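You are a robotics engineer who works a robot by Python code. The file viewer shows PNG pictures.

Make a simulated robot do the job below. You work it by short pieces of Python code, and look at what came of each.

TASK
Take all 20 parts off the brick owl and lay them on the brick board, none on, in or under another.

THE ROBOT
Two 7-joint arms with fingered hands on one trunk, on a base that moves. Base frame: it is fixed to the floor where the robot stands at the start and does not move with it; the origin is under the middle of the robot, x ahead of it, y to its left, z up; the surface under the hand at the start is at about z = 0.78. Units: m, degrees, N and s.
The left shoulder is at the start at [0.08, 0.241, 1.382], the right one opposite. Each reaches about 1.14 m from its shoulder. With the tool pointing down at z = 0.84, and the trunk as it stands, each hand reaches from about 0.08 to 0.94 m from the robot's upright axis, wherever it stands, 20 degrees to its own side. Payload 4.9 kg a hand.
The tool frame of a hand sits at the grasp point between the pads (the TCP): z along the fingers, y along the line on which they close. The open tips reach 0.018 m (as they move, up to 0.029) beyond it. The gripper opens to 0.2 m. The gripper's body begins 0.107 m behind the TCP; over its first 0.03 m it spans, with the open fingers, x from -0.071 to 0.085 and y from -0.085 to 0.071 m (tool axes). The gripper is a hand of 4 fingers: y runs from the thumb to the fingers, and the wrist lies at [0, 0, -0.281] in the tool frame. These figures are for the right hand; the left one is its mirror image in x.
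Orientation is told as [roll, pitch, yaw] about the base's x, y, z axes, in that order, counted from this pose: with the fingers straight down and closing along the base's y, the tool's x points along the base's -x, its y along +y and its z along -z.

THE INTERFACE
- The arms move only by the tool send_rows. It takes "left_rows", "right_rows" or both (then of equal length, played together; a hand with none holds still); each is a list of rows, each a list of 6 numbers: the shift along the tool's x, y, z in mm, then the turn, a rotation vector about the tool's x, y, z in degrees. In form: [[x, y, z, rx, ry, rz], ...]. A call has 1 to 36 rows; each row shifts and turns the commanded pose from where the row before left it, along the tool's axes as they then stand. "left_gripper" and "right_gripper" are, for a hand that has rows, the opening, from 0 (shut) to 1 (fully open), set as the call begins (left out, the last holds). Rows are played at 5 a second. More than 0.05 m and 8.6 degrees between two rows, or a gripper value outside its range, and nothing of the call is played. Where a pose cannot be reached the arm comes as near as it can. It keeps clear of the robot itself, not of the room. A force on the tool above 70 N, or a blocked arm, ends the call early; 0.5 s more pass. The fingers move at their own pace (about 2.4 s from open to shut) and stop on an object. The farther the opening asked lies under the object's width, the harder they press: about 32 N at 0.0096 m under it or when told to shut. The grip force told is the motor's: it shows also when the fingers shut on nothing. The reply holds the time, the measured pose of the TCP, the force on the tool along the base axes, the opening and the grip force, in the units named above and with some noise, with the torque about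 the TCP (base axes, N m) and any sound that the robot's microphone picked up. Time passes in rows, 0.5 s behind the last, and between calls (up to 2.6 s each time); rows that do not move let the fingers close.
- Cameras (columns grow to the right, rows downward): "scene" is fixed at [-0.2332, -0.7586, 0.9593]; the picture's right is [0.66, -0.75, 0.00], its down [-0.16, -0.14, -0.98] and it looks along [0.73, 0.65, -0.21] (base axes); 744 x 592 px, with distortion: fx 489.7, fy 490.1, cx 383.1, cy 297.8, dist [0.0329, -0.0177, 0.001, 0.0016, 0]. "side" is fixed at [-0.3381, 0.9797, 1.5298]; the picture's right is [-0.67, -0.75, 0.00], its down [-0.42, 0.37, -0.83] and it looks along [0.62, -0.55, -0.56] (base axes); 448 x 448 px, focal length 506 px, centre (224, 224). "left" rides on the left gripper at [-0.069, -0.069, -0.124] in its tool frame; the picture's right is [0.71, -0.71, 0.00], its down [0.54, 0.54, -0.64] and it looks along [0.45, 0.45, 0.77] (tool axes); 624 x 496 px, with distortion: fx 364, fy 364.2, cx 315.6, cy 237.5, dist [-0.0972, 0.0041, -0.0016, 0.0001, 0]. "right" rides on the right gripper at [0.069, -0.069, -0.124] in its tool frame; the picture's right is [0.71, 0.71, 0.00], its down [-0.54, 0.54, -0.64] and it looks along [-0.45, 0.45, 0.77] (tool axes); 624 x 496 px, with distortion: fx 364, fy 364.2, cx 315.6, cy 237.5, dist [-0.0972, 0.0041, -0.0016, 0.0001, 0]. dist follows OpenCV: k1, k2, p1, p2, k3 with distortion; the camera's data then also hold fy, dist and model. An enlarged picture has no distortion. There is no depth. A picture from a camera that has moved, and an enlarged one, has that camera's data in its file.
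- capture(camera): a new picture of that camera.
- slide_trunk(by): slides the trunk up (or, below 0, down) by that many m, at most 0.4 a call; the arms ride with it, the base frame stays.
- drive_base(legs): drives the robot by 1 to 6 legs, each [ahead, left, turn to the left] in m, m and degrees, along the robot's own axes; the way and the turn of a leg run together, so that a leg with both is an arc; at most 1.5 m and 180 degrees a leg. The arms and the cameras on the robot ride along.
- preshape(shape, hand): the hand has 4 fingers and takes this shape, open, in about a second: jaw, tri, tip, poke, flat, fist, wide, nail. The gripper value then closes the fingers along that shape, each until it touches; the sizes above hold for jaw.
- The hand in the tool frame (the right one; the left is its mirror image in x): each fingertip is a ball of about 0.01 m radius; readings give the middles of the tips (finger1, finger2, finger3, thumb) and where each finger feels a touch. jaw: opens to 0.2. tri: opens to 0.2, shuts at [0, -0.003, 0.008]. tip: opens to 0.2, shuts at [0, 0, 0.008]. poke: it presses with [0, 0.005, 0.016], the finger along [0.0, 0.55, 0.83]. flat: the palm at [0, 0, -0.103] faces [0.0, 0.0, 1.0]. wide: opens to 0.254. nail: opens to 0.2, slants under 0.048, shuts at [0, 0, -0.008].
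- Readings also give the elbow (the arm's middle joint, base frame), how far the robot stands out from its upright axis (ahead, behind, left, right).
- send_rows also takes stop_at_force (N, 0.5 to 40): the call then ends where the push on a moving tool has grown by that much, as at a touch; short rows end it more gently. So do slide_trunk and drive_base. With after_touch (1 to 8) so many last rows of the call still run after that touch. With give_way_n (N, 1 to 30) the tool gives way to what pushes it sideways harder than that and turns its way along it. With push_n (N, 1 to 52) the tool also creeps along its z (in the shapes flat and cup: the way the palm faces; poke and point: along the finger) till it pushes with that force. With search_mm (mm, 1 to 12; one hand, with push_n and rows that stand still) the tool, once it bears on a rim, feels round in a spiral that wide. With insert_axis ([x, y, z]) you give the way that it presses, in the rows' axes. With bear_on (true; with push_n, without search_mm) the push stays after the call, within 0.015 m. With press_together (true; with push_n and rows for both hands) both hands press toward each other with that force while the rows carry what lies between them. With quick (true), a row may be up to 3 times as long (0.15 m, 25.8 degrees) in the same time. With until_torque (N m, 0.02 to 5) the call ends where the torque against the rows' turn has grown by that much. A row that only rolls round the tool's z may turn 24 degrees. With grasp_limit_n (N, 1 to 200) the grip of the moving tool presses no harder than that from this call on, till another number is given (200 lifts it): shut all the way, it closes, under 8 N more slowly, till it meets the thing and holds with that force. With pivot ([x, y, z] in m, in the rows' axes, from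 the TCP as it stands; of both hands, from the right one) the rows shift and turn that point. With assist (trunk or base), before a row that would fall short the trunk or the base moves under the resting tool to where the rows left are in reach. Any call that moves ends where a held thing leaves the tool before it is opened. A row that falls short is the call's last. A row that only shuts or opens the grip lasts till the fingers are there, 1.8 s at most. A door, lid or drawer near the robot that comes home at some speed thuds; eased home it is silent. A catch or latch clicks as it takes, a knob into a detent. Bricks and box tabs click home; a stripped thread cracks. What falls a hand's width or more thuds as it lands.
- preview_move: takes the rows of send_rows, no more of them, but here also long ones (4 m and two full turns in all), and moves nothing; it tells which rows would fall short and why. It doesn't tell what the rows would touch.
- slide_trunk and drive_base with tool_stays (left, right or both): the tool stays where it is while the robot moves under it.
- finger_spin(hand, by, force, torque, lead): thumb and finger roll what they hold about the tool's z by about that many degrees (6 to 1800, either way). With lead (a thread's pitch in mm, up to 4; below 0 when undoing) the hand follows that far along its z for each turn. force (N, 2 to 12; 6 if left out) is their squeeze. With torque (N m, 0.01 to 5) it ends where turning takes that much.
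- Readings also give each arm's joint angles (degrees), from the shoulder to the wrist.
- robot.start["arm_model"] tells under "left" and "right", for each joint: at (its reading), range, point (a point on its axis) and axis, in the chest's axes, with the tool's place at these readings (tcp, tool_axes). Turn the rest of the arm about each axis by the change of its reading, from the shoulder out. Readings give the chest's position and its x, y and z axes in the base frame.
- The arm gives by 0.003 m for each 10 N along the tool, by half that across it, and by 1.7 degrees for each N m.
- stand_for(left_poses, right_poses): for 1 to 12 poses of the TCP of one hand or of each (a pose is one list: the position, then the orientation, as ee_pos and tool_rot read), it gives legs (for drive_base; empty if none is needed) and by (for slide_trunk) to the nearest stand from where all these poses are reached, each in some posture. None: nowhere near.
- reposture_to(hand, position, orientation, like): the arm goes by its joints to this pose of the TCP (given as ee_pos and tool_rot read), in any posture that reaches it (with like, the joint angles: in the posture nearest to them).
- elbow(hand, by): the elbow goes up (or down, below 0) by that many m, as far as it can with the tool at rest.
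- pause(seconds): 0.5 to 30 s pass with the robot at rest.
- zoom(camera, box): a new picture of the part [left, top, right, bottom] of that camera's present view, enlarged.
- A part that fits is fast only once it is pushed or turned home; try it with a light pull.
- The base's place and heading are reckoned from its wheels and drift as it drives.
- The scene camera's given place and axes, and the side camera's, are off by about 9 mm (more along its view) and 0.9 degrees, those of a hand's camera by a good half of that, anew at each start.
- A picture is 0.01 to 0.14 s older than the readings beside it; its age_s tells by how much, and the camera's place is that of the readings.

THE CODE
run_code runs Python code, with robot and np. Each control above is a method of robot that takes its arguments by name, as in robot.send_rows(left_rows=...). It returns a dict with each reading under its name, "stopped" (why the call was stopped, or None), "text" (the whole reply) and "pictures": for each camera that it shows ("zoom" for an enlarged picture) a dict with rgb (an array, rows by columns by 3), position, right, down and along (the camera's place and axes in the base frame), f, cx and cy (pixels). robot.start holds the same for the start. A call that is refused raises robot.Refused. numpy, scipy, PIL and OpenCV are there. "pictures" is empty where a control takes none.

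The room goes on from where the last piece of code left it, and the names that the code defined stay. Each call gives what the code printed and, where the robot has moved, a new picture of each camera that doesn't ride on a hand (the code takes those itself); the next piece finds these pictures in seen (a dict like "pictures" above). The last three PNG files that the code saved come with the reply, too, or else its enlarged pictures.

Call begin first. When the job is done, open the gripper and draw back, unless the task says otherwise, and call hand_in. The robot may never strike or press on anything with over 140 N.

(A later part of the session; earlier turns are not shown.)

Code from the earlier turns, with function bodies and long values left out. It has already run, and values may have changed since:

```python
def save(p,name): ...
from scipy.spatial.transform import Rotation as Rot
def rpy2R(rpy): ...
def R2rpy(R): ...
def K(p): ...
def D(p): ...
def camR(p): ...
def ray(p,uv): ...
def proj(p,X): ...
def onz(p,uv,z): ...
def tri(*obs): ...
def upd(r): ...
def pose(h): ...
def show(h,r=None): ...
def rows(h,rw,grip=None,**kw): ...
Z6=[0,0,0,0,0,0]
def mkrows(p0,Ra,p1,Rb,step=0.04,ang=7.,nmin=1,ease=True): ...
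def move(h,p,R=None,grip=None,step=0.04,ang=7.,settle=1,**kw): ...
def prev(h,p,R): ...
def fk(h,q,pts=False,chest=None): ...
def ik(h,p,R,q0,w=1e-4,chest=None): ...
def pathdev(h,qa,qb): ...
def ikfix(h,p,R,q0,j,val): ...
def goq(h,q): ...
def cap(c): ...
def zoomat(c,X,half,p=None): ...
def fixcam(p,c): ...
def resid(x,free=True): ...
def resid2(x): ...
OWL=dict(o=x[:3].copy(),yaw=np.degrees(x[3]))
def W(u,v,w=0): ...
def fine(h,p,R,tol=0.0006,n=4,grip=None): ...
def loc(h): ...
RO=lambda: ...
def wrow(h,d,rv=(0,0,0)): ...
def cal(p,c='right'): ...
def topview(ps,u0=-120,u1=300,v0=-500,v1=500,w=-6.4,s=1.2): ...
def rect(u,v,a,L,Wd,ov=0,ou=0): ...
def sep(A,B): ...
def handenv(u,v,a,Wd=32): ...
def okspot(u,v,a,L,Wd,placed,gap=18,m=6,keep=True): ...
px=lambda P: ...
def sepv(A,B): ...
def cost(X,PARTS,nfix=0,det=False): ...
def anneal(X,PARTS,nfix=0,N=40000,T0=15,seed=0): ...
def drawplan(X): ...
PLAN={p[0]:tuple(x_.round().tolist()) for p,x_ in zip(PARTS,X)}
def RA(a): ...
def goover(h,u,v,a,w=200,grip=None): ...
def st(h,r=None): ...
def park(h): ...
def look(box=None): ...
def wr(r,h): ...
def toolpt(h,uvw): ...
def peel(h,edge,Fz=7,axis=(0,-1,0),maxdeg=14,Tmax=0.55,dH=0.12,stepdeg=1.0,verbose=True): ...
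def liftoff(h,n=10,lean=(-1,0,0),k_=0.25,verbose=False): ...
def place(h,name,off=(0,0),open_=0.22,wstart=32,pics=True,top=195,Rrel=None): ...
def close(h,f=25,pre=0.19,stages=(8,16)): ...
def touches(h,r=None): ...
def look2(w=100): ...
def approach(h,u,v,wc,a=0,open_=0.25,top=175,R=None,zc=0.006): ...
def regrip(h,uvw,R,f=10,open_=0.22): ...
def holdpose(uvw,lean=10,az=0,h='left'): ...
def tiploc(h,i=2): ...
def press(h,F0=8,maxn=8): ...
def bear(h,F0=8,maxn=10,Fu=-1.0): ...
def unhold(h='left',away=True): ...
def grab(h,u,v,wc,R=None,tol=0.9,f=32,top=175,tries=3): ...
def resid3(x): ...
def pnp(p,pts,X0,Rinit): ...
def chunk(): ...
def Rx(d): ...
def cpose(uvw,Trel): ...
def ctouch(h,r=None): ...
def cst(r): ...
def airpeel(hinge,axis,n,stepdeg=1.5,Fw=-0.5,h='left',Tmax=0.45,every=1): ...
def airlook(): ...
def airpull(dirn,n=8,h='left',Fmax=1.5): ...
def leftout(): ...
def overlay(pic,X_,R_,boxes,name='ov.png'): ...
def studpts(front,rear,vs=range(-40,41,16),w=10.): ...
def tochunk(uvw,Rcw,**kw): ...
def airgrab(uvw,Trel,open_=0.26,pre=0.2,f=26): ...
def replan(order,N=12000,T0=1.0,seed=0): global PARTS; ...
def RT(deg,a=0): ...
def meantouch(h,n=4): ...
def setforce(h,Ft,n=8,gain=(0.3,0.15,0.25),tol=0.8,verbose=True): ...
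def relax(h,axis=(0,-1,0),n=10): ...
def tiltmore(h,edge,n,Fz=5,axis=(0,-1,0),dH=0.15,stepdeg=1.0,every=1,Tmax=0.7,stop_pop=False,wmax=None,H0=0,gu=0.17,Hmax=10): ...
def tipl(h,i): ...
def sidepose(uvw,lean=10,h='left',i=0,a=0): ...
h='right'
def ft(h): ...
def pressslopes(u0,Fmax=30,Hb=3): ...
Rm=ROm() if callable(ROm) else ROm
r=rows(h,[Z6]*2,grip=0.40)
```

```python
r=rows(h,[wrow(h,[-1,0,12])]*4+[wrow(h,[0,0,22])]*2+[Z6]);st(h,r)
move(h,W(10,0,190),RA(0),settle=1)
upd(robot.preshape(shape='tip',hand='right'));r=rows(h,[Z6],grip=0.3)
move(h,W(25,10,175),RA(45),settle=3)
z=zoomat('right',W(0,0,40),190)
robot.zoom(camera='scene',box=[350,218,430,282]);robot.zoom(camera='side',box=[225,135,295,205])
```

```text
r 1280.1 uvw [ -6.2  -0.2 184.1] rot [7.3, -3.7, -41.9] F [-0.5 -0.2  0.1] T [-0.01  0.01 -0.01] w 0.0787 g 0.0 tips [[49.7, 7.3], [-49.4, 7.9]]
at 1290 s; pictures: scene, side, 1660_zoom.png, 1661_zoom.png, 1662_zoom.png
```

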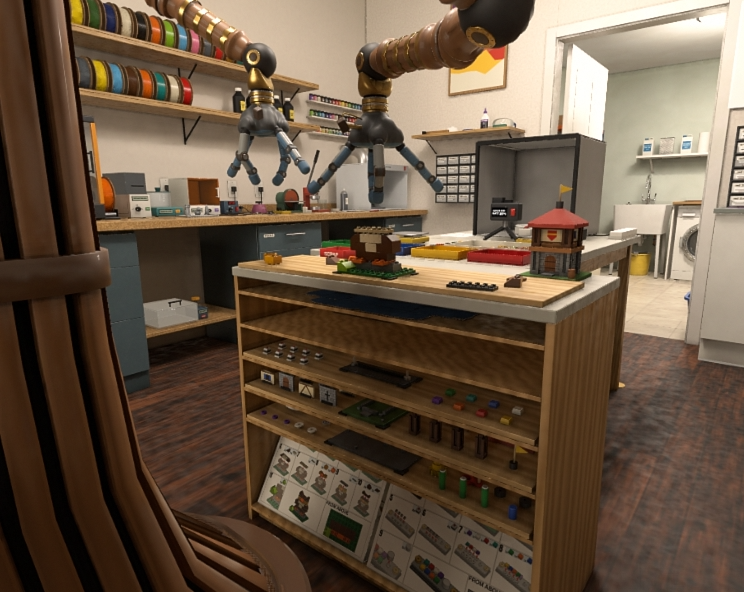

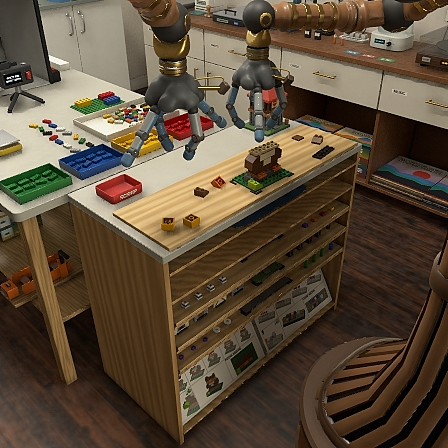

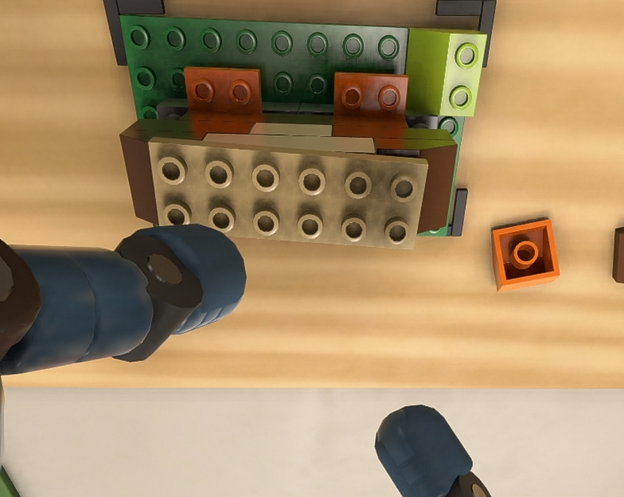

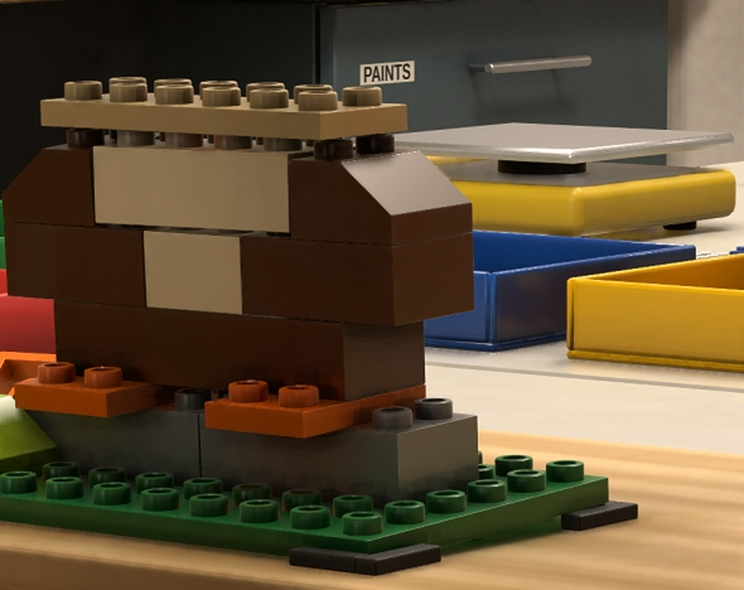

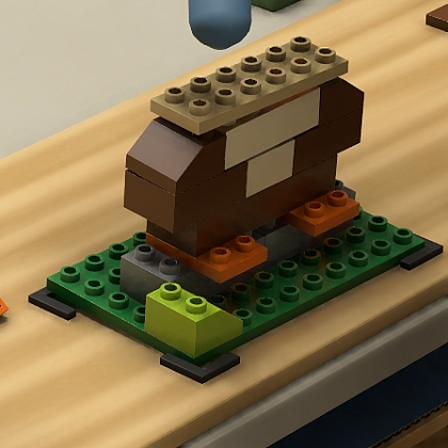

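```python
pts=[((139,36),(-40,-72,3.6)),((175,38),(-40,-56,3.6)),((211,39),(-40,-40,3.6)),((246,41),(-40,-24,3.6)),((282,42),(-40,-8,3.6)),((317,44),(-40,8,3.6)),((353,46),(-40,24,3.6)),((389,47),(-40,40,3.6)),
((203,90),(-24,-40,29.2)),((240,92),(-24,-24,29.2)),((352,97),(-24,24,29.2)),((389,98),(-24,40,29.2)),((467,55),(-40,72,22.8)),((460,97),(-24,72,22.8)),((145,77),(-24,-72,3.6)),((282,82),(-24,-8,3.6)),((317,84),(-24,8,3.6))]
Xo,Ro=pnp(cal(z),pts,W(3,0,3),Rm)
print(RO().apply(Xo-OWL['o'])*1000, Rot.from_matrix(Rm.T@Ro).as_rotvec(degrees=True))
Xp,Rp=pnp(cal(z),studpts([(171,171),(218,174),(265,178),(311,181),(358,185),(404,188)],[(176,214),(220,218),(265,222),(310,225),(353,228),(397,232)]),W(3,0,87),Rm)
print(RO().apply(Xp-OWL['o'])*1000, Rot.from_matrix(Rm.T@Rp).as_rotvec(degrees=True))
print(PLAN)
```

```text
rms 0.41
[ 6.5202 -3.912   0.9698] [ 0.1134 -1.5941 -1.804 ]
rms 0.47
[ 0.906  -2.0231 91.6494] [-0.2363  2.7184 -4.2934]
{'earR': (32.0, -330.0, 16.0), 'earL': (66.0, 191.0, 15.0), 'tile': (99, -304, 1), 'black': (-31.0, -273.0, 6.0), 'ochreR': (-34.0, 321.0, 5.0), 'ochreL': (-0.0, 372.0, 46.0), 'beak': (73.0, 124.0, 12.0), 'tanplate': (125.0, 39.0, 7.0), 'slopeR': (24.0, -253.0, -70.0), 'slopeL': (128.0, 281.0, 2.0), 'tan24': (111.0, -170.0, 89.0), 'b23R': (112.0, -79.0, -50.0), 'b23L': (128.0, 358.0, 5.0), 'tan22': (-13.0, -379.0, -77.0), 'b26': (58.0, 316.0, -21.0), 'footR': (102.0, -371.0, -1.0), 'footL': (-12.0, 238.0, 81.0), 'lime': (131.0, 181.0, 90.0), 'greyR': (-6.0, -153.0, 45.0), 'greyL': (-12.0, 145.0, -39.0)}
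at 1290 s; pictures: none, as the robot has not moved
```

```python
R=RT(1.5,-4)
ok=approach(h,2.5,-3,91.7,R=R,zc=0.008,open_=0.26,top=160)
close(h,10,stages=(5,));t=meantouch(h,3);print(t)
if t is not None and len(t)==2 and 89<t[:,2].mean()<94:
    for k in range(4):
        r=rows(h,[wrow(h,[0,0,2]),Z6,Z6,Z6]);F,T=st(h,r)
        if F[2]<-0.9: print('heavy');break
robot.zoom(camera='scene',box=[350,212,430,276]);robot.zoom(camera='side',box=[225,135,295,205])
```

```text
r 1300.0 uvw [  1.3  -3.6 101.3] rot [1.5, 0.1, -90.6] F [-0.4  0.2 -0. ] T [ 0.03 -0.02  0.03] w 0.0531 g 0.0 tips [[35.2, 7.6], [-35.6, 8.0]] 
r 1303.0 uvw [  1.3  -3.6 101.3] rot [1.5, 0.0, -90.6] F [-0.1 -0.1  0.1] T [-0.   -0.01 -0.02] w 0.0279 g 5.2 tips [[24.9, 8.3], [-22.9, 8.2]] 
   touch uvw [[17.8, -3.9, 95.3], [-13.0, -2.7, 94.2]]
r 1303.8 uvw [  1.3  -3.6 101.3] rot [1.5, 0.0, -90.6] F [-0.1  0.1 -0.1] T [-0.01 -0.02  0.01] w 0.0276 g 10.0 tips [[22.2, 8.8], [-21.8, 8.0]] 
   touch uvw [[18.0, -5.2, 94.4], [-13.2, -1.6, 94.0]]
[[ 17.4  -5.1  95.1]
 [-13.5  -2.3  95. ]]
at 1305 s; pictures: scene, side, 1679_zoom.png, 1680_zoom.png
```

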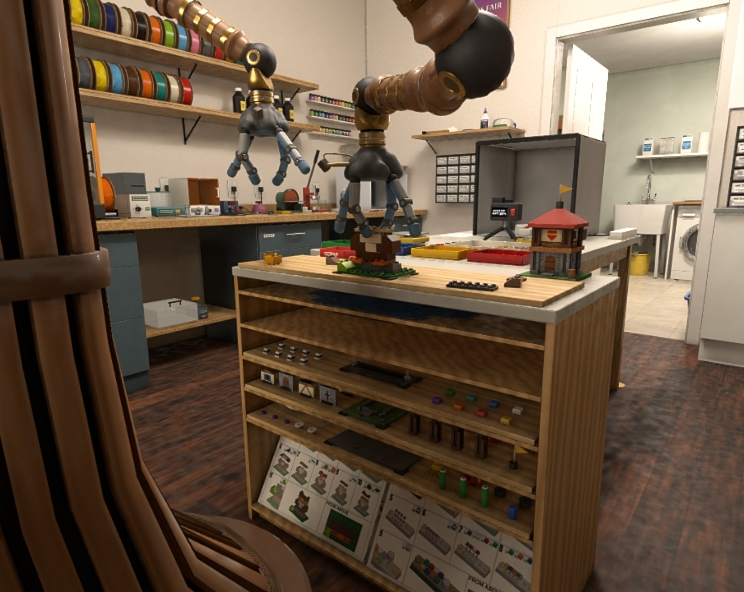

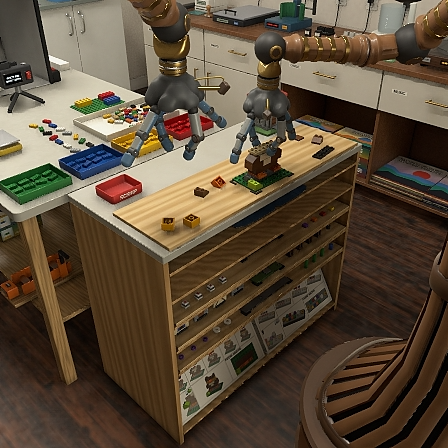

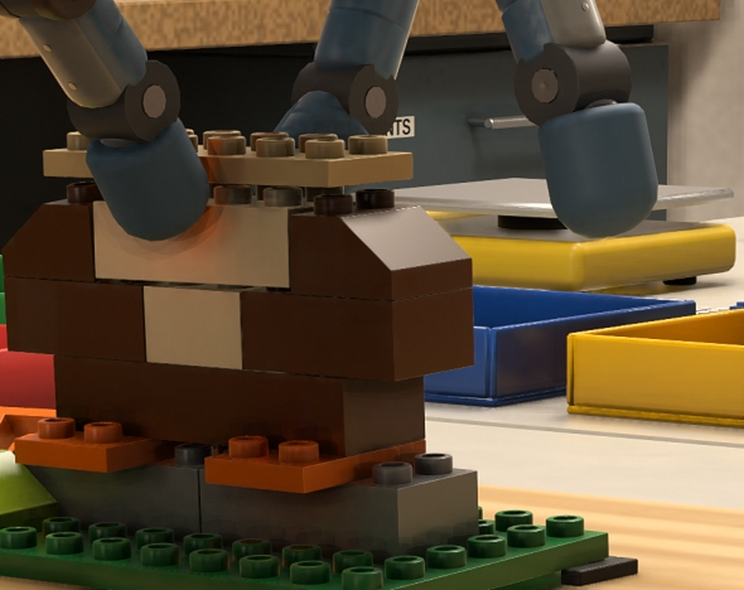

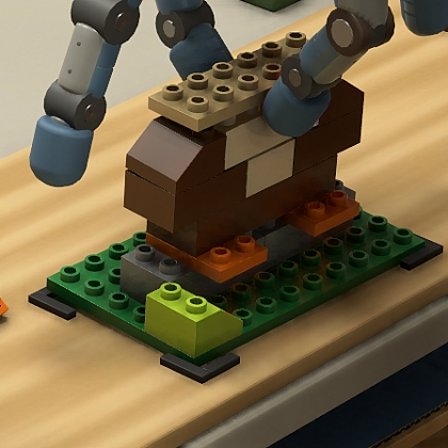

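```python
r=rows(h,[wrow(h,[0,0,1.5])]*3+[Z6]*3);F,T=st(h,r);print(touches(h,r),ft(h))
robot.zoom(camera='scene',box=[350,205,430,269])
if F[2]>-0.8 and len(touches(h,r) or [])==2:
    place(h,'tanplate',wstart=30,open_=0.24)
```

```text
r 1306.1 uvw [  2.   -4.5 104.8] rot [1.5, 0.0, -90.6] F [-0.2  0.1 -0.6] T [-0.   -0.01 -0.02] w 0.0276 g 10.0 tips [[22.2, 8.8], [-21.8, 8.0]] 
[[17.5, -5.3, 97.8], [-12.4, -3.2, 98.0]] [[115.5, -0.7, 7.0], [-1.0, 22.2, 8.8], [-115.8, -0.6, 6.0], [0.4, -21.8, 8.0]]
r 1316.0 uvw [127.2  38.3  10.2] rot [0.1, 0.1, -79.5] F [0.3 0.8 0.6] T [0.02 0.01 0.03] w 0.015 g 9.8 tips [[11.9, 5.4], [-10.8, 4.9]] ['stopped in row 11 (right hand): the force on the tool changed by as much as was asked; the commanded pose now ']
r 1319.7 uvw [123.5  38.3  74.5] rot [0.2, 0.1, -79.5] F [ 0.4 -0.1  0.3] T [ 0.01 -0.   -0.01] w 0.048 g 0.1 tips [[34.0, 8.2], [-33.5, 8.1]]
at 1322 s; pictures: scene, side, 1683_zoom.png, 1693_zoom.png
```

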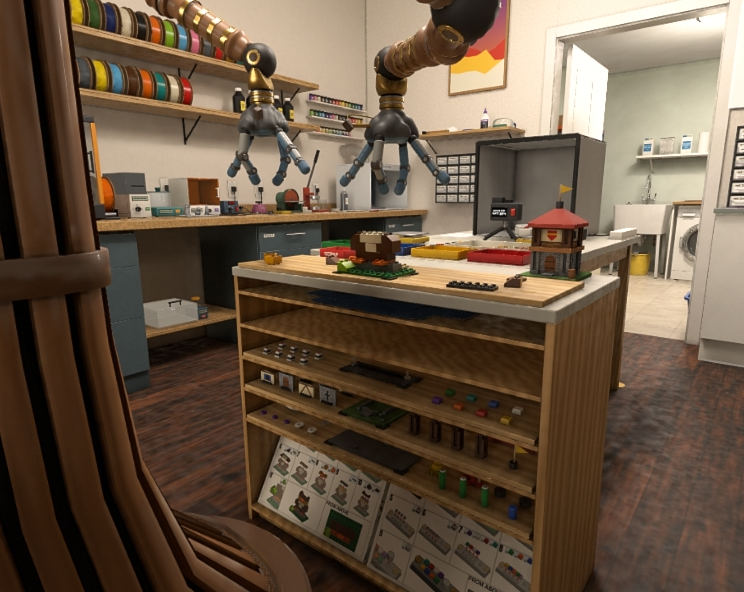

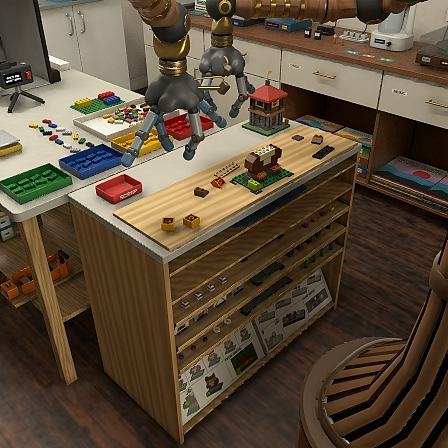

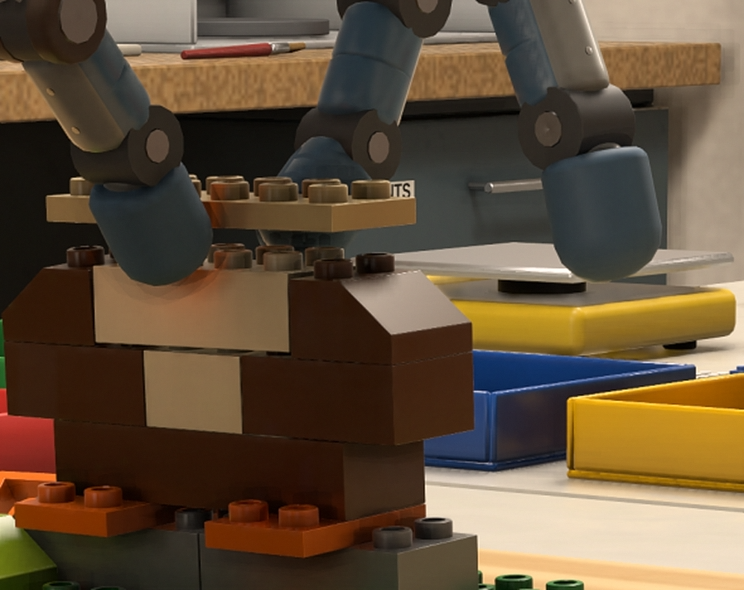

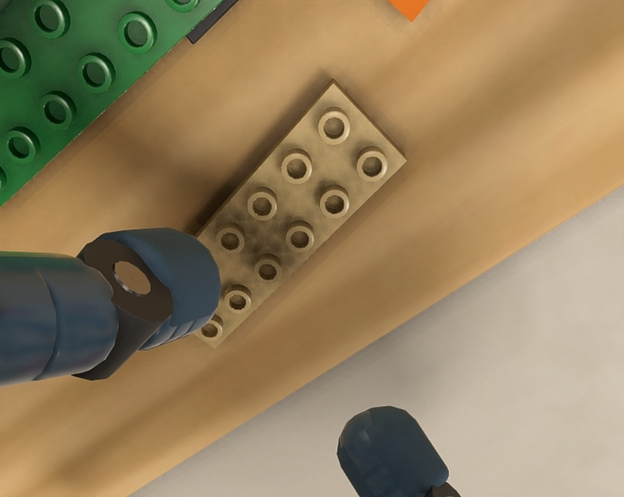

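```python
move(h,W(15,0,200),RA(45),settle=3)
z=zoomat('right',W(0,0,20),170)
```

```text
at 1324 s; pictures: scene, side, 1698_zoom.png
```

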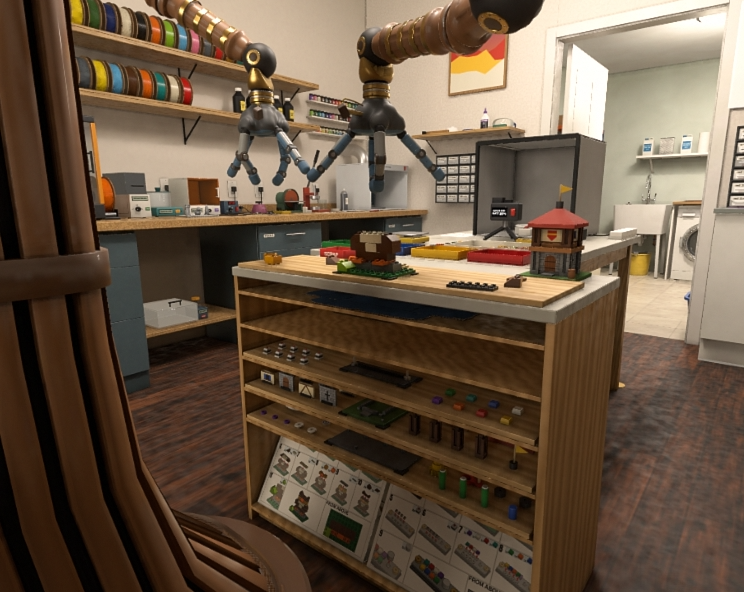

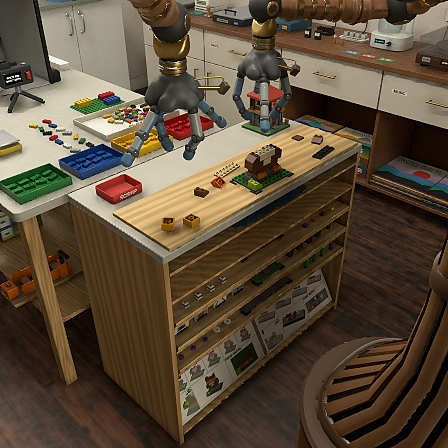

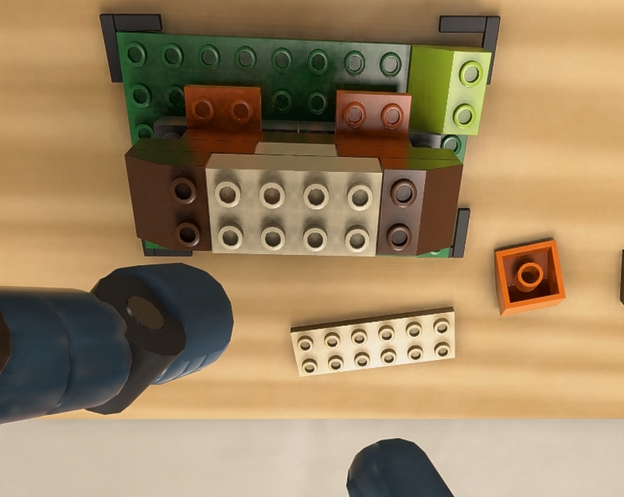

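```python
cz=cal(z)
for nm,px_ in[('FR out',(100,14)),('FL out',(500,16)),('RL out',(464,257)),('RR out',(142,255)),('FR in',(117,29)),('FL in',(485,30))]: print(nm,(RO().apply(onz(cz,px_,W(0,0,-3.4)[2])-OWL['o'])*1000).round(1))
pts=[((137,53),(-40,-72,3.6)),((173,55),(-40,-56,3.6)),((209,56),(-40,-40,3.6)),((245,57),(-40,-24,3.6)),((282,59),(-40,-8,3.6)),((318,61),(-40,8,3.6)),((354,62),(-40,24,3.6)),((390,64),(-40,40,3.6)),
((203,109),(-24,-40,29.2)),((241,110),(-24,-24,29.2)),((354,114),(-24,24,29.2)),((392,115),(-24,40,29.2)),((470,72),(-40,72,22.8)),((464,115),(-24,72,22.8)),
((183,190),(-8,-40,86.8)),((187,234),(8,-40,86.8)),((404,193),(-8,40,86.8)),((399,237),(8,40,86.8)),((227,194),(-8,-24,88)),((360,197),(-8,24,88)),((230,237),(8,-24,88)),((357,239),(8,24,88))]
Xo,Ro=pnp(cz,pts,W(3,0,3),Rm)
print(RO().apply(Xo-OWL['o'])*1000, Rot.from_matrix(Rm.T@Ro).as_rotvec(degrees=True))
for c in[(-48,-80),(-48,80),(48,80),(48,-80)]: print(c,(RO().apply(Xo+Ro@np.array([c[0],c[1],-6.4])/1000-OWL['o'])*1000).round(1))
print('tan24 mid',(RO().apply(Xo+Ro@np.array([0,0,0.075])-OWL['o'])*1000).round(1))
```

```text
FR out [-51.4 -87.1  -3.4]
FL out [-51.6  85.7  -3.4]
RL out [57.7 86.6 -3.4]
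RR out [ 57.5 -88.6  -3.4]
FR in [-46.  -80.9  -3.4]
FL in [-46.5  80.1  -3.4]
rms 0.98
[ 4.2585 -1.9653  1.1911] [-0.142  -1.7593 -1.3698]
(-48, -80) [-45.4 -80.8  -6.5]
(-48, 80) [-41.6  79.1  -6.8]
(48, 80) [54.3 76.8 -3.9]
(48, -80) [ 50.5 -83.1  -3.6]
tan24 mid [ 2.  -1.8 76.2]
at 1324 s; pictures: none, as the robot has not moved
```

```python
R=RT(1.7,-1.5)
ok=approach(h,2,-1,76,R=R,zc=0.008,open_=0.26,top=170)
close(h,20,stages=(5,10));t=meantouch(h,3);print(t)
r=rows(h,[wrow(h,[0,0,1.2])]*2+[Z6]*3);st(h,r)
r=rows(h,[wrow(h,[0.35,0.35,0],[0,0.57,0.55])]*3+[Z6]*3,pivot=toolpt(h,(2,-1.8,78)));st(h,r);print(meantouch(h,2))
robot.zoom(camera='scene',box=[350,218,430,282])
r=rows(h,[wrow(h,[0,0,-1.0])]*9,stop_at_force=3.5);st(h,r);print(meantouch(h,2))
robot.zoom(camera='scene',box=[350,218,430,282]);robot.zoom(camera='side',box=[225,135,295,205])
```

```text
r 1332.7 uvw [ 1.5 -0.9 84. ] rot [1.7, 0.3, -87.8] F [-0.  -0.1  0.1] T [-0.   -0.01  0.01] w 0.0503 g 0.0 tips [[34.7, 8.1], [-36.0, 7.8]] 
r 1335.5 uvw [ 1.7 -0.8 83.5] rot [1.7, 0.3, -87.8] F [-0. -0.  0.] T [ 0.03  0.01 -0.01] w 0.0279 g 4.3 tips [[24.4, 7.9], [-22.7, 8.2]] 
   touch uvw [[18.3, -1.3, 76.0], [-14.3, -0.0, 75.1]]
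r 1336.3 uvw [ 1.8 -0.7 83.5] rot [1.8, 0.3, -87.7] F [ 0.4 -0.3 -0. ] T [-0.01 -0.01 -0.03] w 0.0276 g 9.6 tips [[23.6, 8.0], [-22.7, 8.2]] 
   touch uvw [[18.2, -0.9, 76.1], [-15.1, -0.4, 74.6]]
r 1337.1 uvw [ 1.8 -1.7 82.9] rot [1.7, 0.3, -87.8] F [0.  0.1 0.1] T [-0.03  0.   -0.01] w 0.0275 g 19.8 tips [[21.0, 8.3], [-21.8, 8.9]] 
   touch uvw [[17.4, -1.8, 75.6], [-13.4, -0.8, 73.6]]
[[ 18.1  -2.2  75.5]
 [-13.5  -1.3  74.4]]
r 1339.1 uvw [ 2.1 -0.5 87. ] rot [1.7, 0.3, -87.8] F [-0.2 -0.1 -0. ] T [-0.04 -0.03  0.  ] w 0.0275 g 20.2 tips [[21.0, 8.3], [-21.8, 8.9]] 
r 1340.5 uvw [ 3.   0.5 86.6] rot [0.1, 0.1, -86.1] F [-0.2 -0.2 -0.4] T [ 0.01  0.01 -0.02] w 0.0275 g 20.2 tips [[21.0, 8.3], [-21.8, 8.9]] 
[[ 19.2   0.2  78.6]
 [-13.5   0.9  78.6]]
r 1343.3 uvw [ 4.2  0.1 81.1] rot [0.1, 0.1, -86.2] F [1.6 1.2 1.2] T [ 0.04 -0.03 -0.01] w 0.0271 g 18.9 tips [[23.5, 7.4], [-21.9, 7.1]] ['stopped in row 8 (right hand): the force on the tool changed by as much as was asked; the commanded pose now l']
[[ 20.2   0.2  73.4]
 [-10.1   0.1  72.8]]
at 1344 s; pictures: scene, side, 1718_zoom.png, 1722_zoom.png, 1723_zoom.png
```

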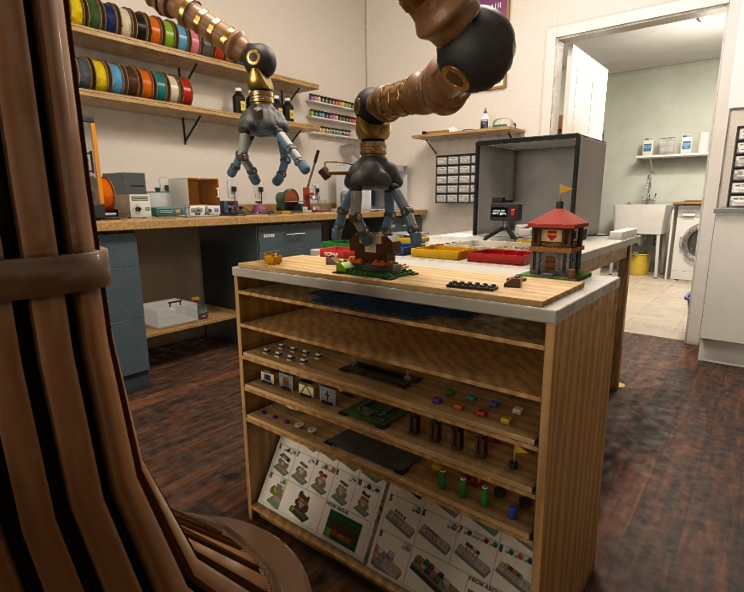

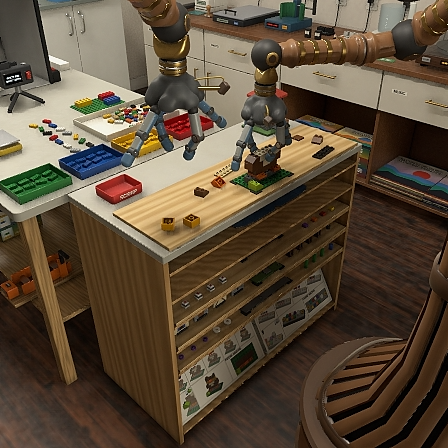

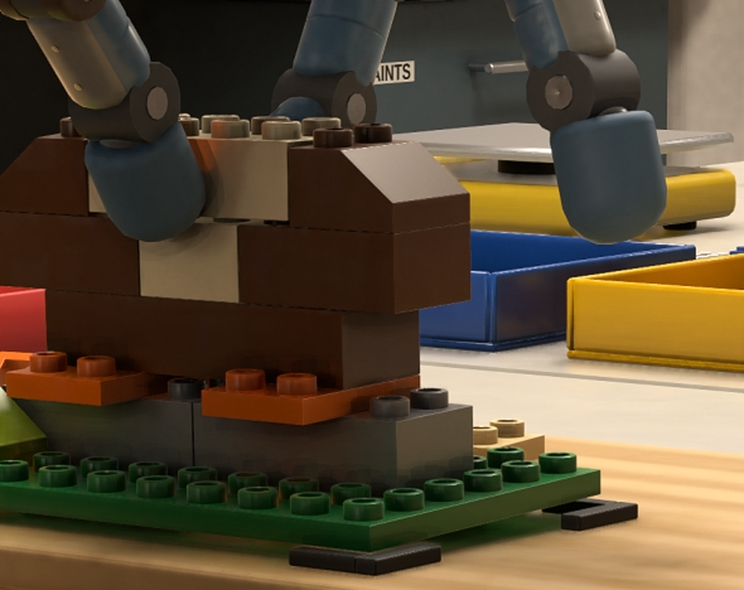

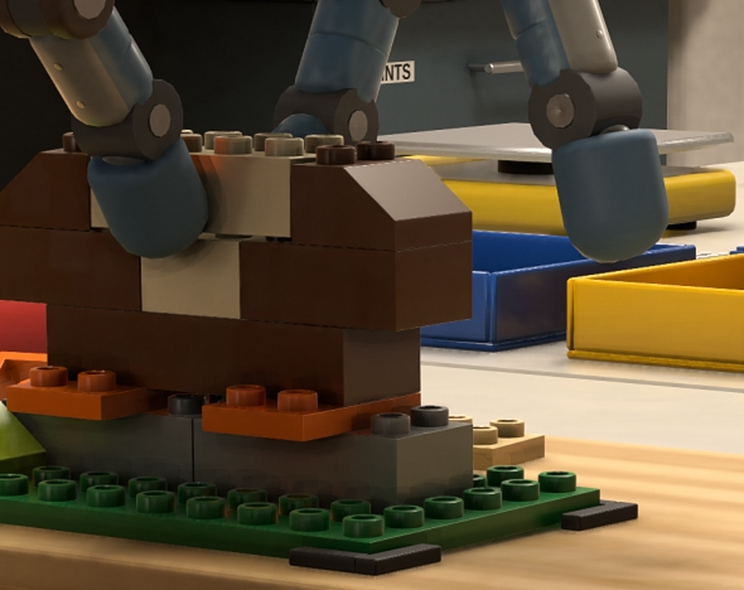

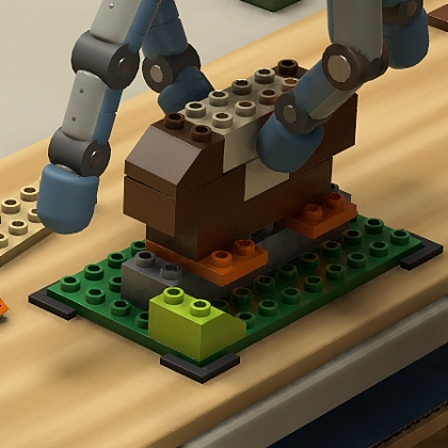

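```python
r=rows(h,[Z6]*2,grip=0.27);r=rows(h,[wrow(h,[0,0,15])]*4+[Z6]);st(h,r)
def RTR(pre,roll,a=0):
    A=RO().inv()
    return Rot.from_rotvec(A.apply([0,-1,0])*np.radians(pre)).as_matrix()@Rot.from_rotvec(A.apply([1,0,0])*np.radians(roll)).as_matrix()@RA(a)
t=grab(h,4,-47,74,R=RTR(0,16),tol=1.5,top=150)
print([tipl(h,i).tolist() for i in range(4)])
robot.zoom(camera='scene',box=[350,212,430,276]);robot.zoom(camera='side',box=[225,135,295,205])
```

```text
r 1346.8 uvw [  2.6   0.  141.8] rot [0.1, 0.1, -86.1] F [0.4 0.7 0.2] T [ 0.02 -0.01  0.  ] w 0.0548 g 0.1 tips [[37.7, 7.9], [-37.5, 7.8]] 
r 1355.1 uvw [  3.6 -49.8  81.8] rot [-0.1, 16.0, -86.1] F [ 0.   0.1 -0.3] T [ 0.01  0.01 -0.02] w 0.0502 g 0.1 tips [[36.0, 8.2], [-35.4, 8.9]] 
r 1357.9 uvw [  3.6 -49.8  81.5] rot [-0.1, 16.0, -86.1] F [-0.2  0.1 -0. ] T [0.   0.02 0.03] w 0.0315 g 5.1 tips [[24.8, 7.4], [-22.2, 7.2]] 
   touch uvw [[20.2, -48.5, 74.4], [-11.6, -47.5, 74.2]]
r 1358.7 uvw [  3.7 -49.7  81.5] rot [-0.1, 16.0, -86.1] F [-0.   0.2  0.3] T [ 0.    0.   -0.04] w 0.0318 g 9.9 tips [[24.8, 7.4], [-22.2, 7.2]] 
   touch uvw [[20.9, -47.3, 75.0], [-10.2, -48.0, 74.5]]
touch [[20.6, -47.5, 74.7], [-9.9, -47.8, 74.8]]
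r 1361.1 uvw [  3.6 -49.6  81.4] rot [-0.1, 16.0, -86.1] F [-0.7  0.2  0.2] T [0.04 0.03 0.  ] w 0.0311 g 32.0 tips [[23.4, 7.0], [-20.9, 6.6]] 
touch [[20.6, -48.0, 75.9], [-10.2, -47.9, 74.8]]
[[4.1, 62.5, 107.5], [27.0, -47.7, 74.6], [4.2, -158.3, 43.8], [-17.3, -46.6, 75.4]]
at 1362 s; pictures: scene, side, 1745_zoom.png, 1746_zoom.png
```

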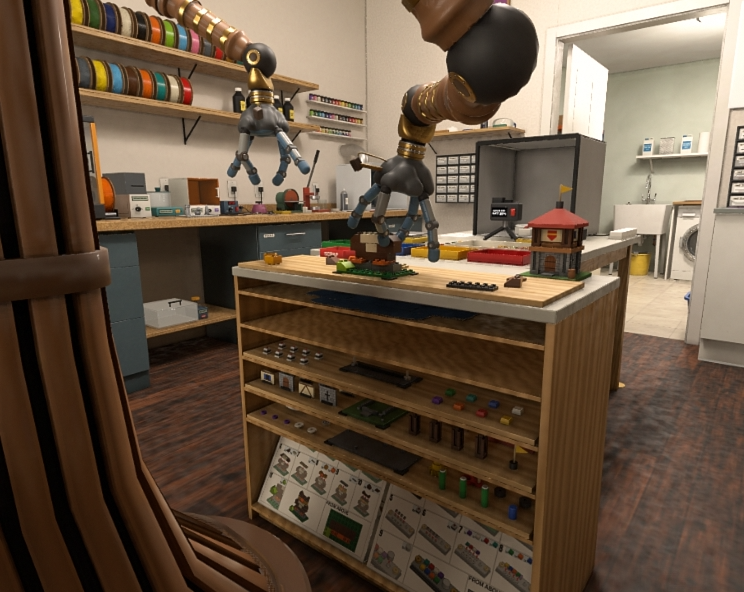

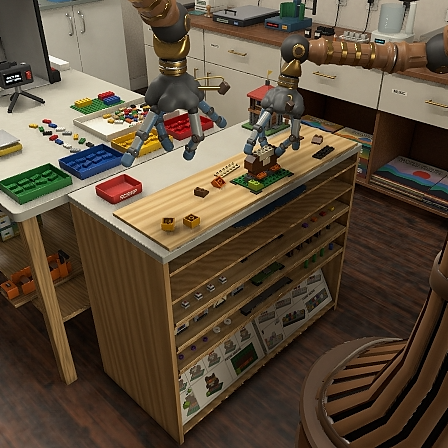

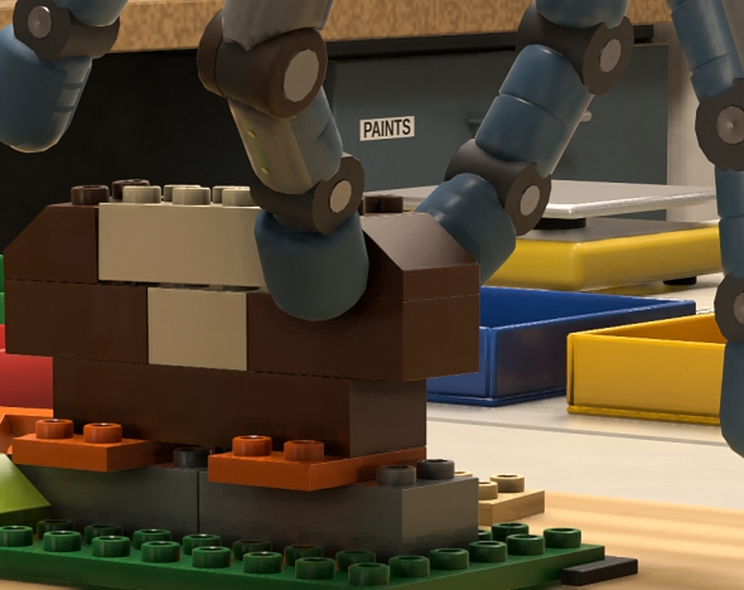

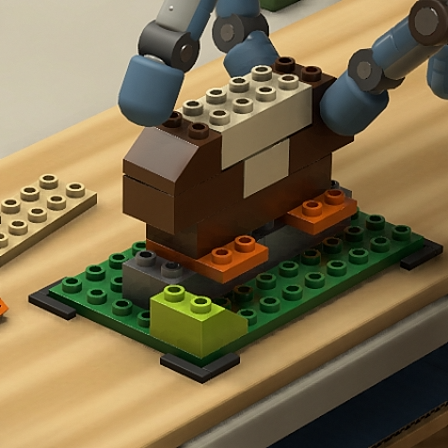

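```python
print(tiltmore(h,(-11,-48,64),10,Fz=2,dH=0.065,Hmax=5,H0=0.2,gu=0.22,Tmax=0.5,stepdeg=1.3,every=2))
robot.zoom(camera='scene',box=[355,215,430,275]);robot.zoom(camera='side',box=[225,135,295,205])
```

```text
r 1363.6 uvw [  3.8 -49.7  80.3] rot [2.4, 15.9, -85.2] F [-1.2  0.5 -0.2] T [-0.02  0.15  0.04] w 0.031 g 32.2 tips [[23.5, 7.5], [-20.7, 5.9]] 
      [[20.6, -48.1, 75.3], [-9.2, -47.5, 73.1]]
r 1364.3 uvw [  1.7 -48.4  79.9] rot [3.8, 16.1, -84.8] F [-1.7 -0.5 -0. ] T [0.   0.19 0.07] w 0.0311 g 31.6 tips [[23.5, 7.5], [-20.7, 5.9]] ['heard: pop']
      [[19.1, -46.3, 76.0], [-11.1, -46.7, 71.9]]
r 1365.0 uvw [  1.7 -49.2  80.5] rot [5.0, 15.9, -84.6] F [-0.8  0.7  0.2] T [ 0.01  0.13 -0.01] w 0.0311 g 32.1 tips [[23.5, 7.5], [-19.6, 5.5]] 
      [[19.0, -46.9, 76.6], [-11.8, -47.3, 72.5]]
r 1366.4 uvw [  1.5 -49.2  80.3] rot [7.7, 15.8, -83.8] F [-3.1  0.3  2.1] T [-0.01  0.19 -0.02] w 0.0314 g 32.0 tips [[23.5, 7.5], [-19.6, 5.5]] 
      [[19.4, -47.0, 76.6], [-11.4, -47.1, 72.2]]
r 1367.8 uvw [  1.6 -49.7  81.3] rot [10.2, 15.6, -83.1] F [-3.5 -0.8  1.6] T [-0.01  0.16 -0.03] w 0.0314 g 31.7 tips [[23.5, 7.5], [-19.6, 5.5]] 
      [[18.9, -47.1, 78.4], [-10.6, -48.0, 71.7]]
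r 1369.2 uvw [ -0.9 -49.3  81.9] rot [13.3, 15.5, -82.5] F [-2.5  0.6  1.7] T [ 0.03  0.07 -0.02] w 0.0314 g 31.9 tips [[24.6, 5.5], [-19.6, 5.5]] 
      [[16.2, -47.1, 79.9], [-13.2, -47.9, 72.8]]
end
at 1369 s; pictures: scene, side, 1759_zoom.png, 1760_zoom.png
```

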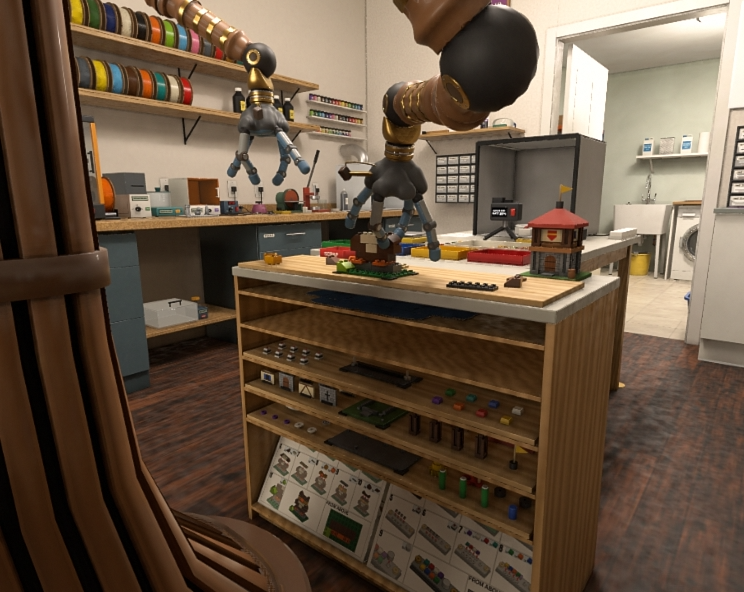

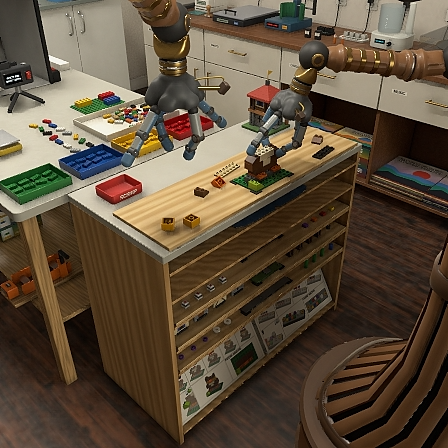

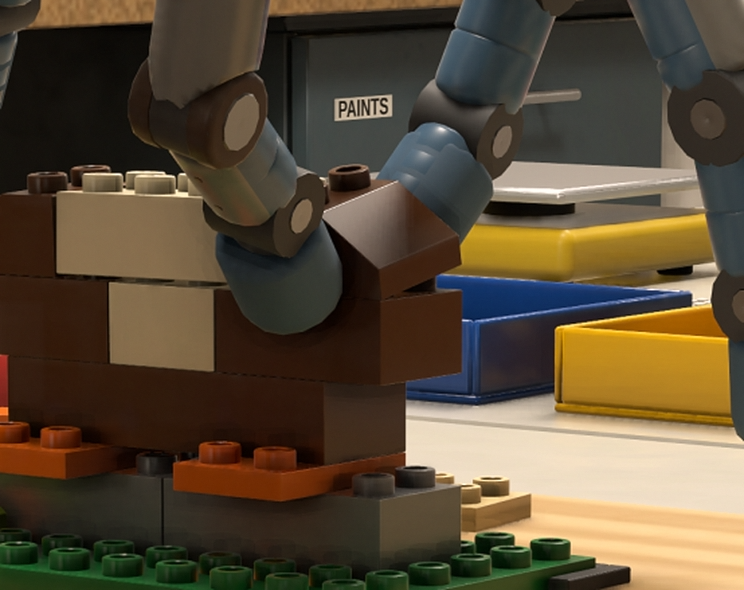

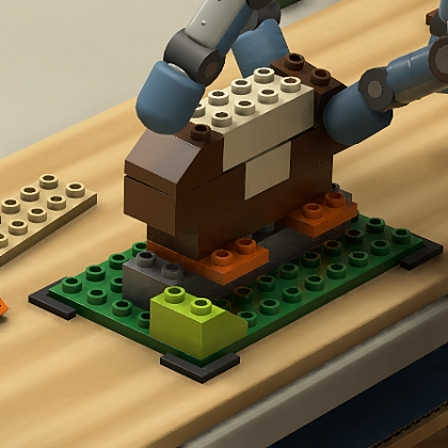

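```python
print(tiltmore(h,(-11.5,-48,64),10,Fz=1.5,dH=0.065,Hmax=3,H0=0.1,gu=0.22,Tmax=0.5,stepdeg=1.5,every=3))
ok=liftoff(h,verbose=True)
robot.zoom(camera='scene',box=[355,210,435,274]);robot.zoom(camera='side',box=[225,135,295,205])
```

```text
r 1371.8 uvw [ -1.1 -50.1  81.3] rot [18.0, 15.2, -81.4] F [-0.8 -0.5  0.5] T [-0.01  0.02 -0.02] w 0.0312 g 32.1 tips [[23.4, 5.5], [-20.5, 6.2]] 
      [[16.8, -47.3, 81.3], [-12.8, -47.2, 71.0]]
r 1374.1 uvw [ -1.9 -49.6  83.3] rot [22.7, 14.8, -79.8] F [-0.1 -0.5  2.2] T [-0.03  0.02 -0.02] w 0.0312 g 32.3 tips [[23.4, 5.5], [-20.3, 5.0]] 
      [[15.4, -47.2, 85.1], [-12.3, -47.5, 71.7]]
r 1376.4 uvw [ -3.8 -49.6  84.1] rot [27.3, 14.2, -78.7] F [-1.6 -0.7  0.6] T [0.01 0.05 0.  ] w 0.0312 g 32.2 tips [[23.7, 5.9], [-21.1, 5.8]] 
      [[14.4, -47.5, 86.9], [-13.1, -47.9, 71.6]]
end
r 1378.3 uvw [ -5.8 -50.3  84.3] rot [29.0, 14.2, -78.3] F [0.4 0.1 0.4] T [0.01 0.02 0.  ] w 0.0312 g 31.7 tips [[23.5, 6.2], [-21.1, 5.8]] 
r 1379.0 uvw [ -5.7 -50.8  86.9] rot [29.0, 14.2, -78.3] F [-0.3  0.1 -0. ] T [-0.02  0.    0.01] w 0.0312 g 31.8 tips [[23.5, 6.2], [-21.1, 5.8]] 
r 1379.7 uvw [ -5.5 -49.9  87.4] rot [29.0, 14.2, -78.3] F [-0.1  0.3  0. ] T [0.01 0.01 0.04] w 0.0312 g 31.8 tips [[23.5, 6.2], [-21.1, 5.8]] 
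r 1380.4 uvw [ -6.  -50.6  88.6] rot [29.0, 14.2, -78.3] F [ 0.1 -0.  -0.1] T [-0.   -0.02  0.  ] w 0.0312 g 32.0 tips [[23.5, 6.2], [-21.1, 5.8]] 
r 1381.2 uvw [ -4.7 -49.8  91.2] rot [29.0, 14.2, -78.3] F [-0.2 -0.2  0.1] T [ 0.03 -0.04  0.02] w 0.0312 g 31.5 tips [[23.5, 6.2], [-21.1, 5.8]] 
r 1381.8 uvw [ -6.3 -50.   92. ] rot [29.0, 14.2, -78.3] F [-0.3  0.2  0.1] T [-0.01 -0.02  0.  ] w 0.0312 g 32.0 tips [[23.5, 6.2], [-21.1, 5.8]] 
r 1382.5 uvw [ -6.5 -49.7  94.9] rot [28.9, 14.2, -78.3] F [-0.1 -0.  -0.2] T [-0.01  0.03  0.  ] w 0.0312 g 32.0 tips [[23.5, 6.2], [-21.1, 5.8]] 
r 1382.5 uvw [ -6.5 -49.7  94.9] rot [28.9, 14.2, -78.3] F [-0.1 -0.  -0.2] T [-0.01  0.03  0.  ] w 0.0312 g 32.0 tips [[23.5, 6.2], [-21.1, 5.8]]
at 1383 s; pictures: scene, side, 1781_zoom.png, 1782_zoom.png
```

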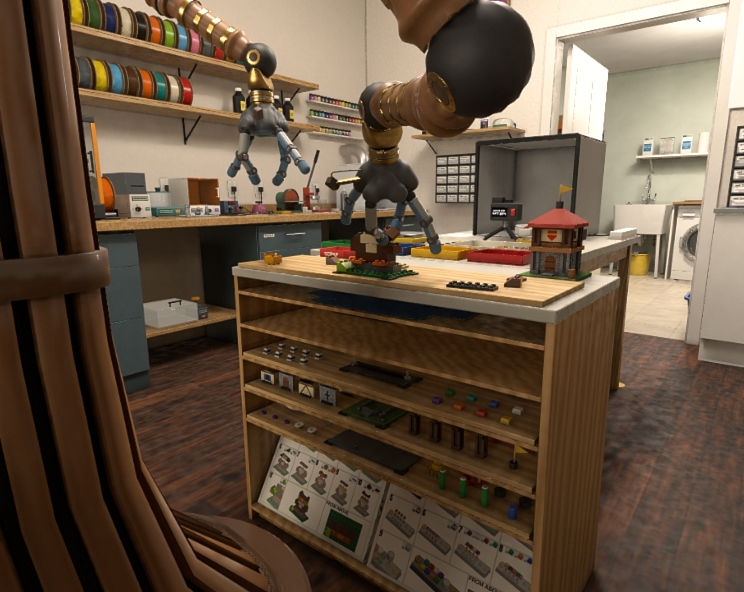

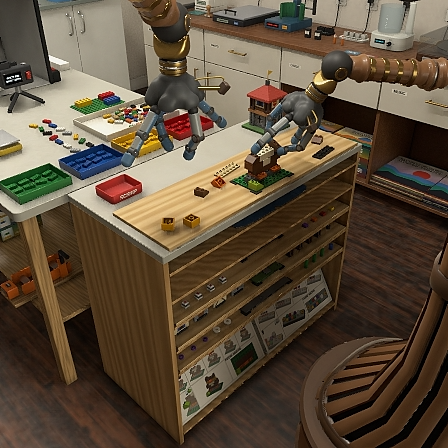

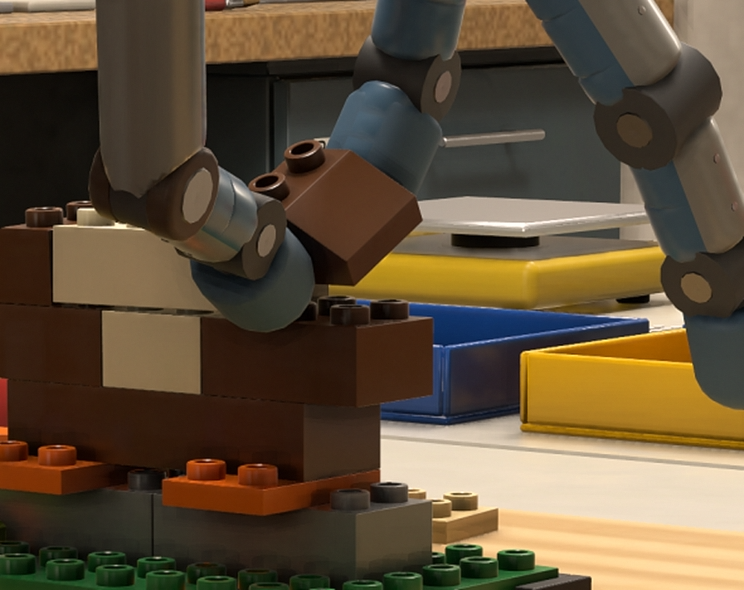

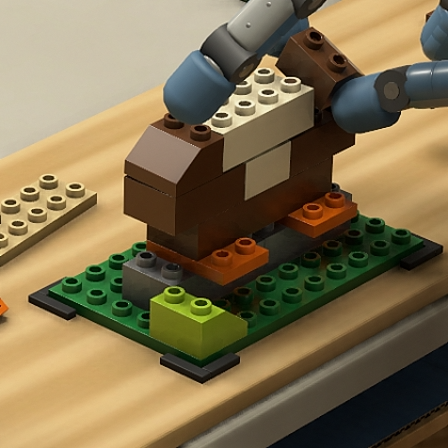

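```python
r=rows(h,[wrow(h,[-2,-3,10])]*3);st(h,r)
place(h,'slopeR',wstart=34,open_=0.24)
```

```text
r 1383.5 uvw [-12.8 -60.2 123.4] rot [29.0, 14.1, -78.3] F [-1.5 -0.7  0.5] T [-0.03 -0.01  0.04] w 0.0312 g 32.2 tips [[23.5, 6.2], [-21.1, 5.8]] 
r 1394.5 uvw [  24.9 -253.5   12.9] rot [-0.1, 0.1, -156.3] F [0.5 0.1 0.5] T [0.   0.   0.01] w 0.0312 g 32.3 tips [[23.3, 5.6], [-21.2, 6.7]] ['stopped in row 13 (right hand): the force on the tool changed by as much as was asked; the commanded pose now ']
r 1397.2 uvw [  23.4 -254.6   18.2] rot [-0.1, 0.1, -156.3] F [-0.2  0.2 -0.1] T [-0.01  0.01 -0.02] w 0.0491 g 0.0 tips [[33.9, 8.1], [-33.5, 8.7]] ['stopped in row 3 (right hand): the held thing left the tool; the commanded pose is now the measured one']
at 1399 s; pictures: scene, side, 1794_zoom.png
```

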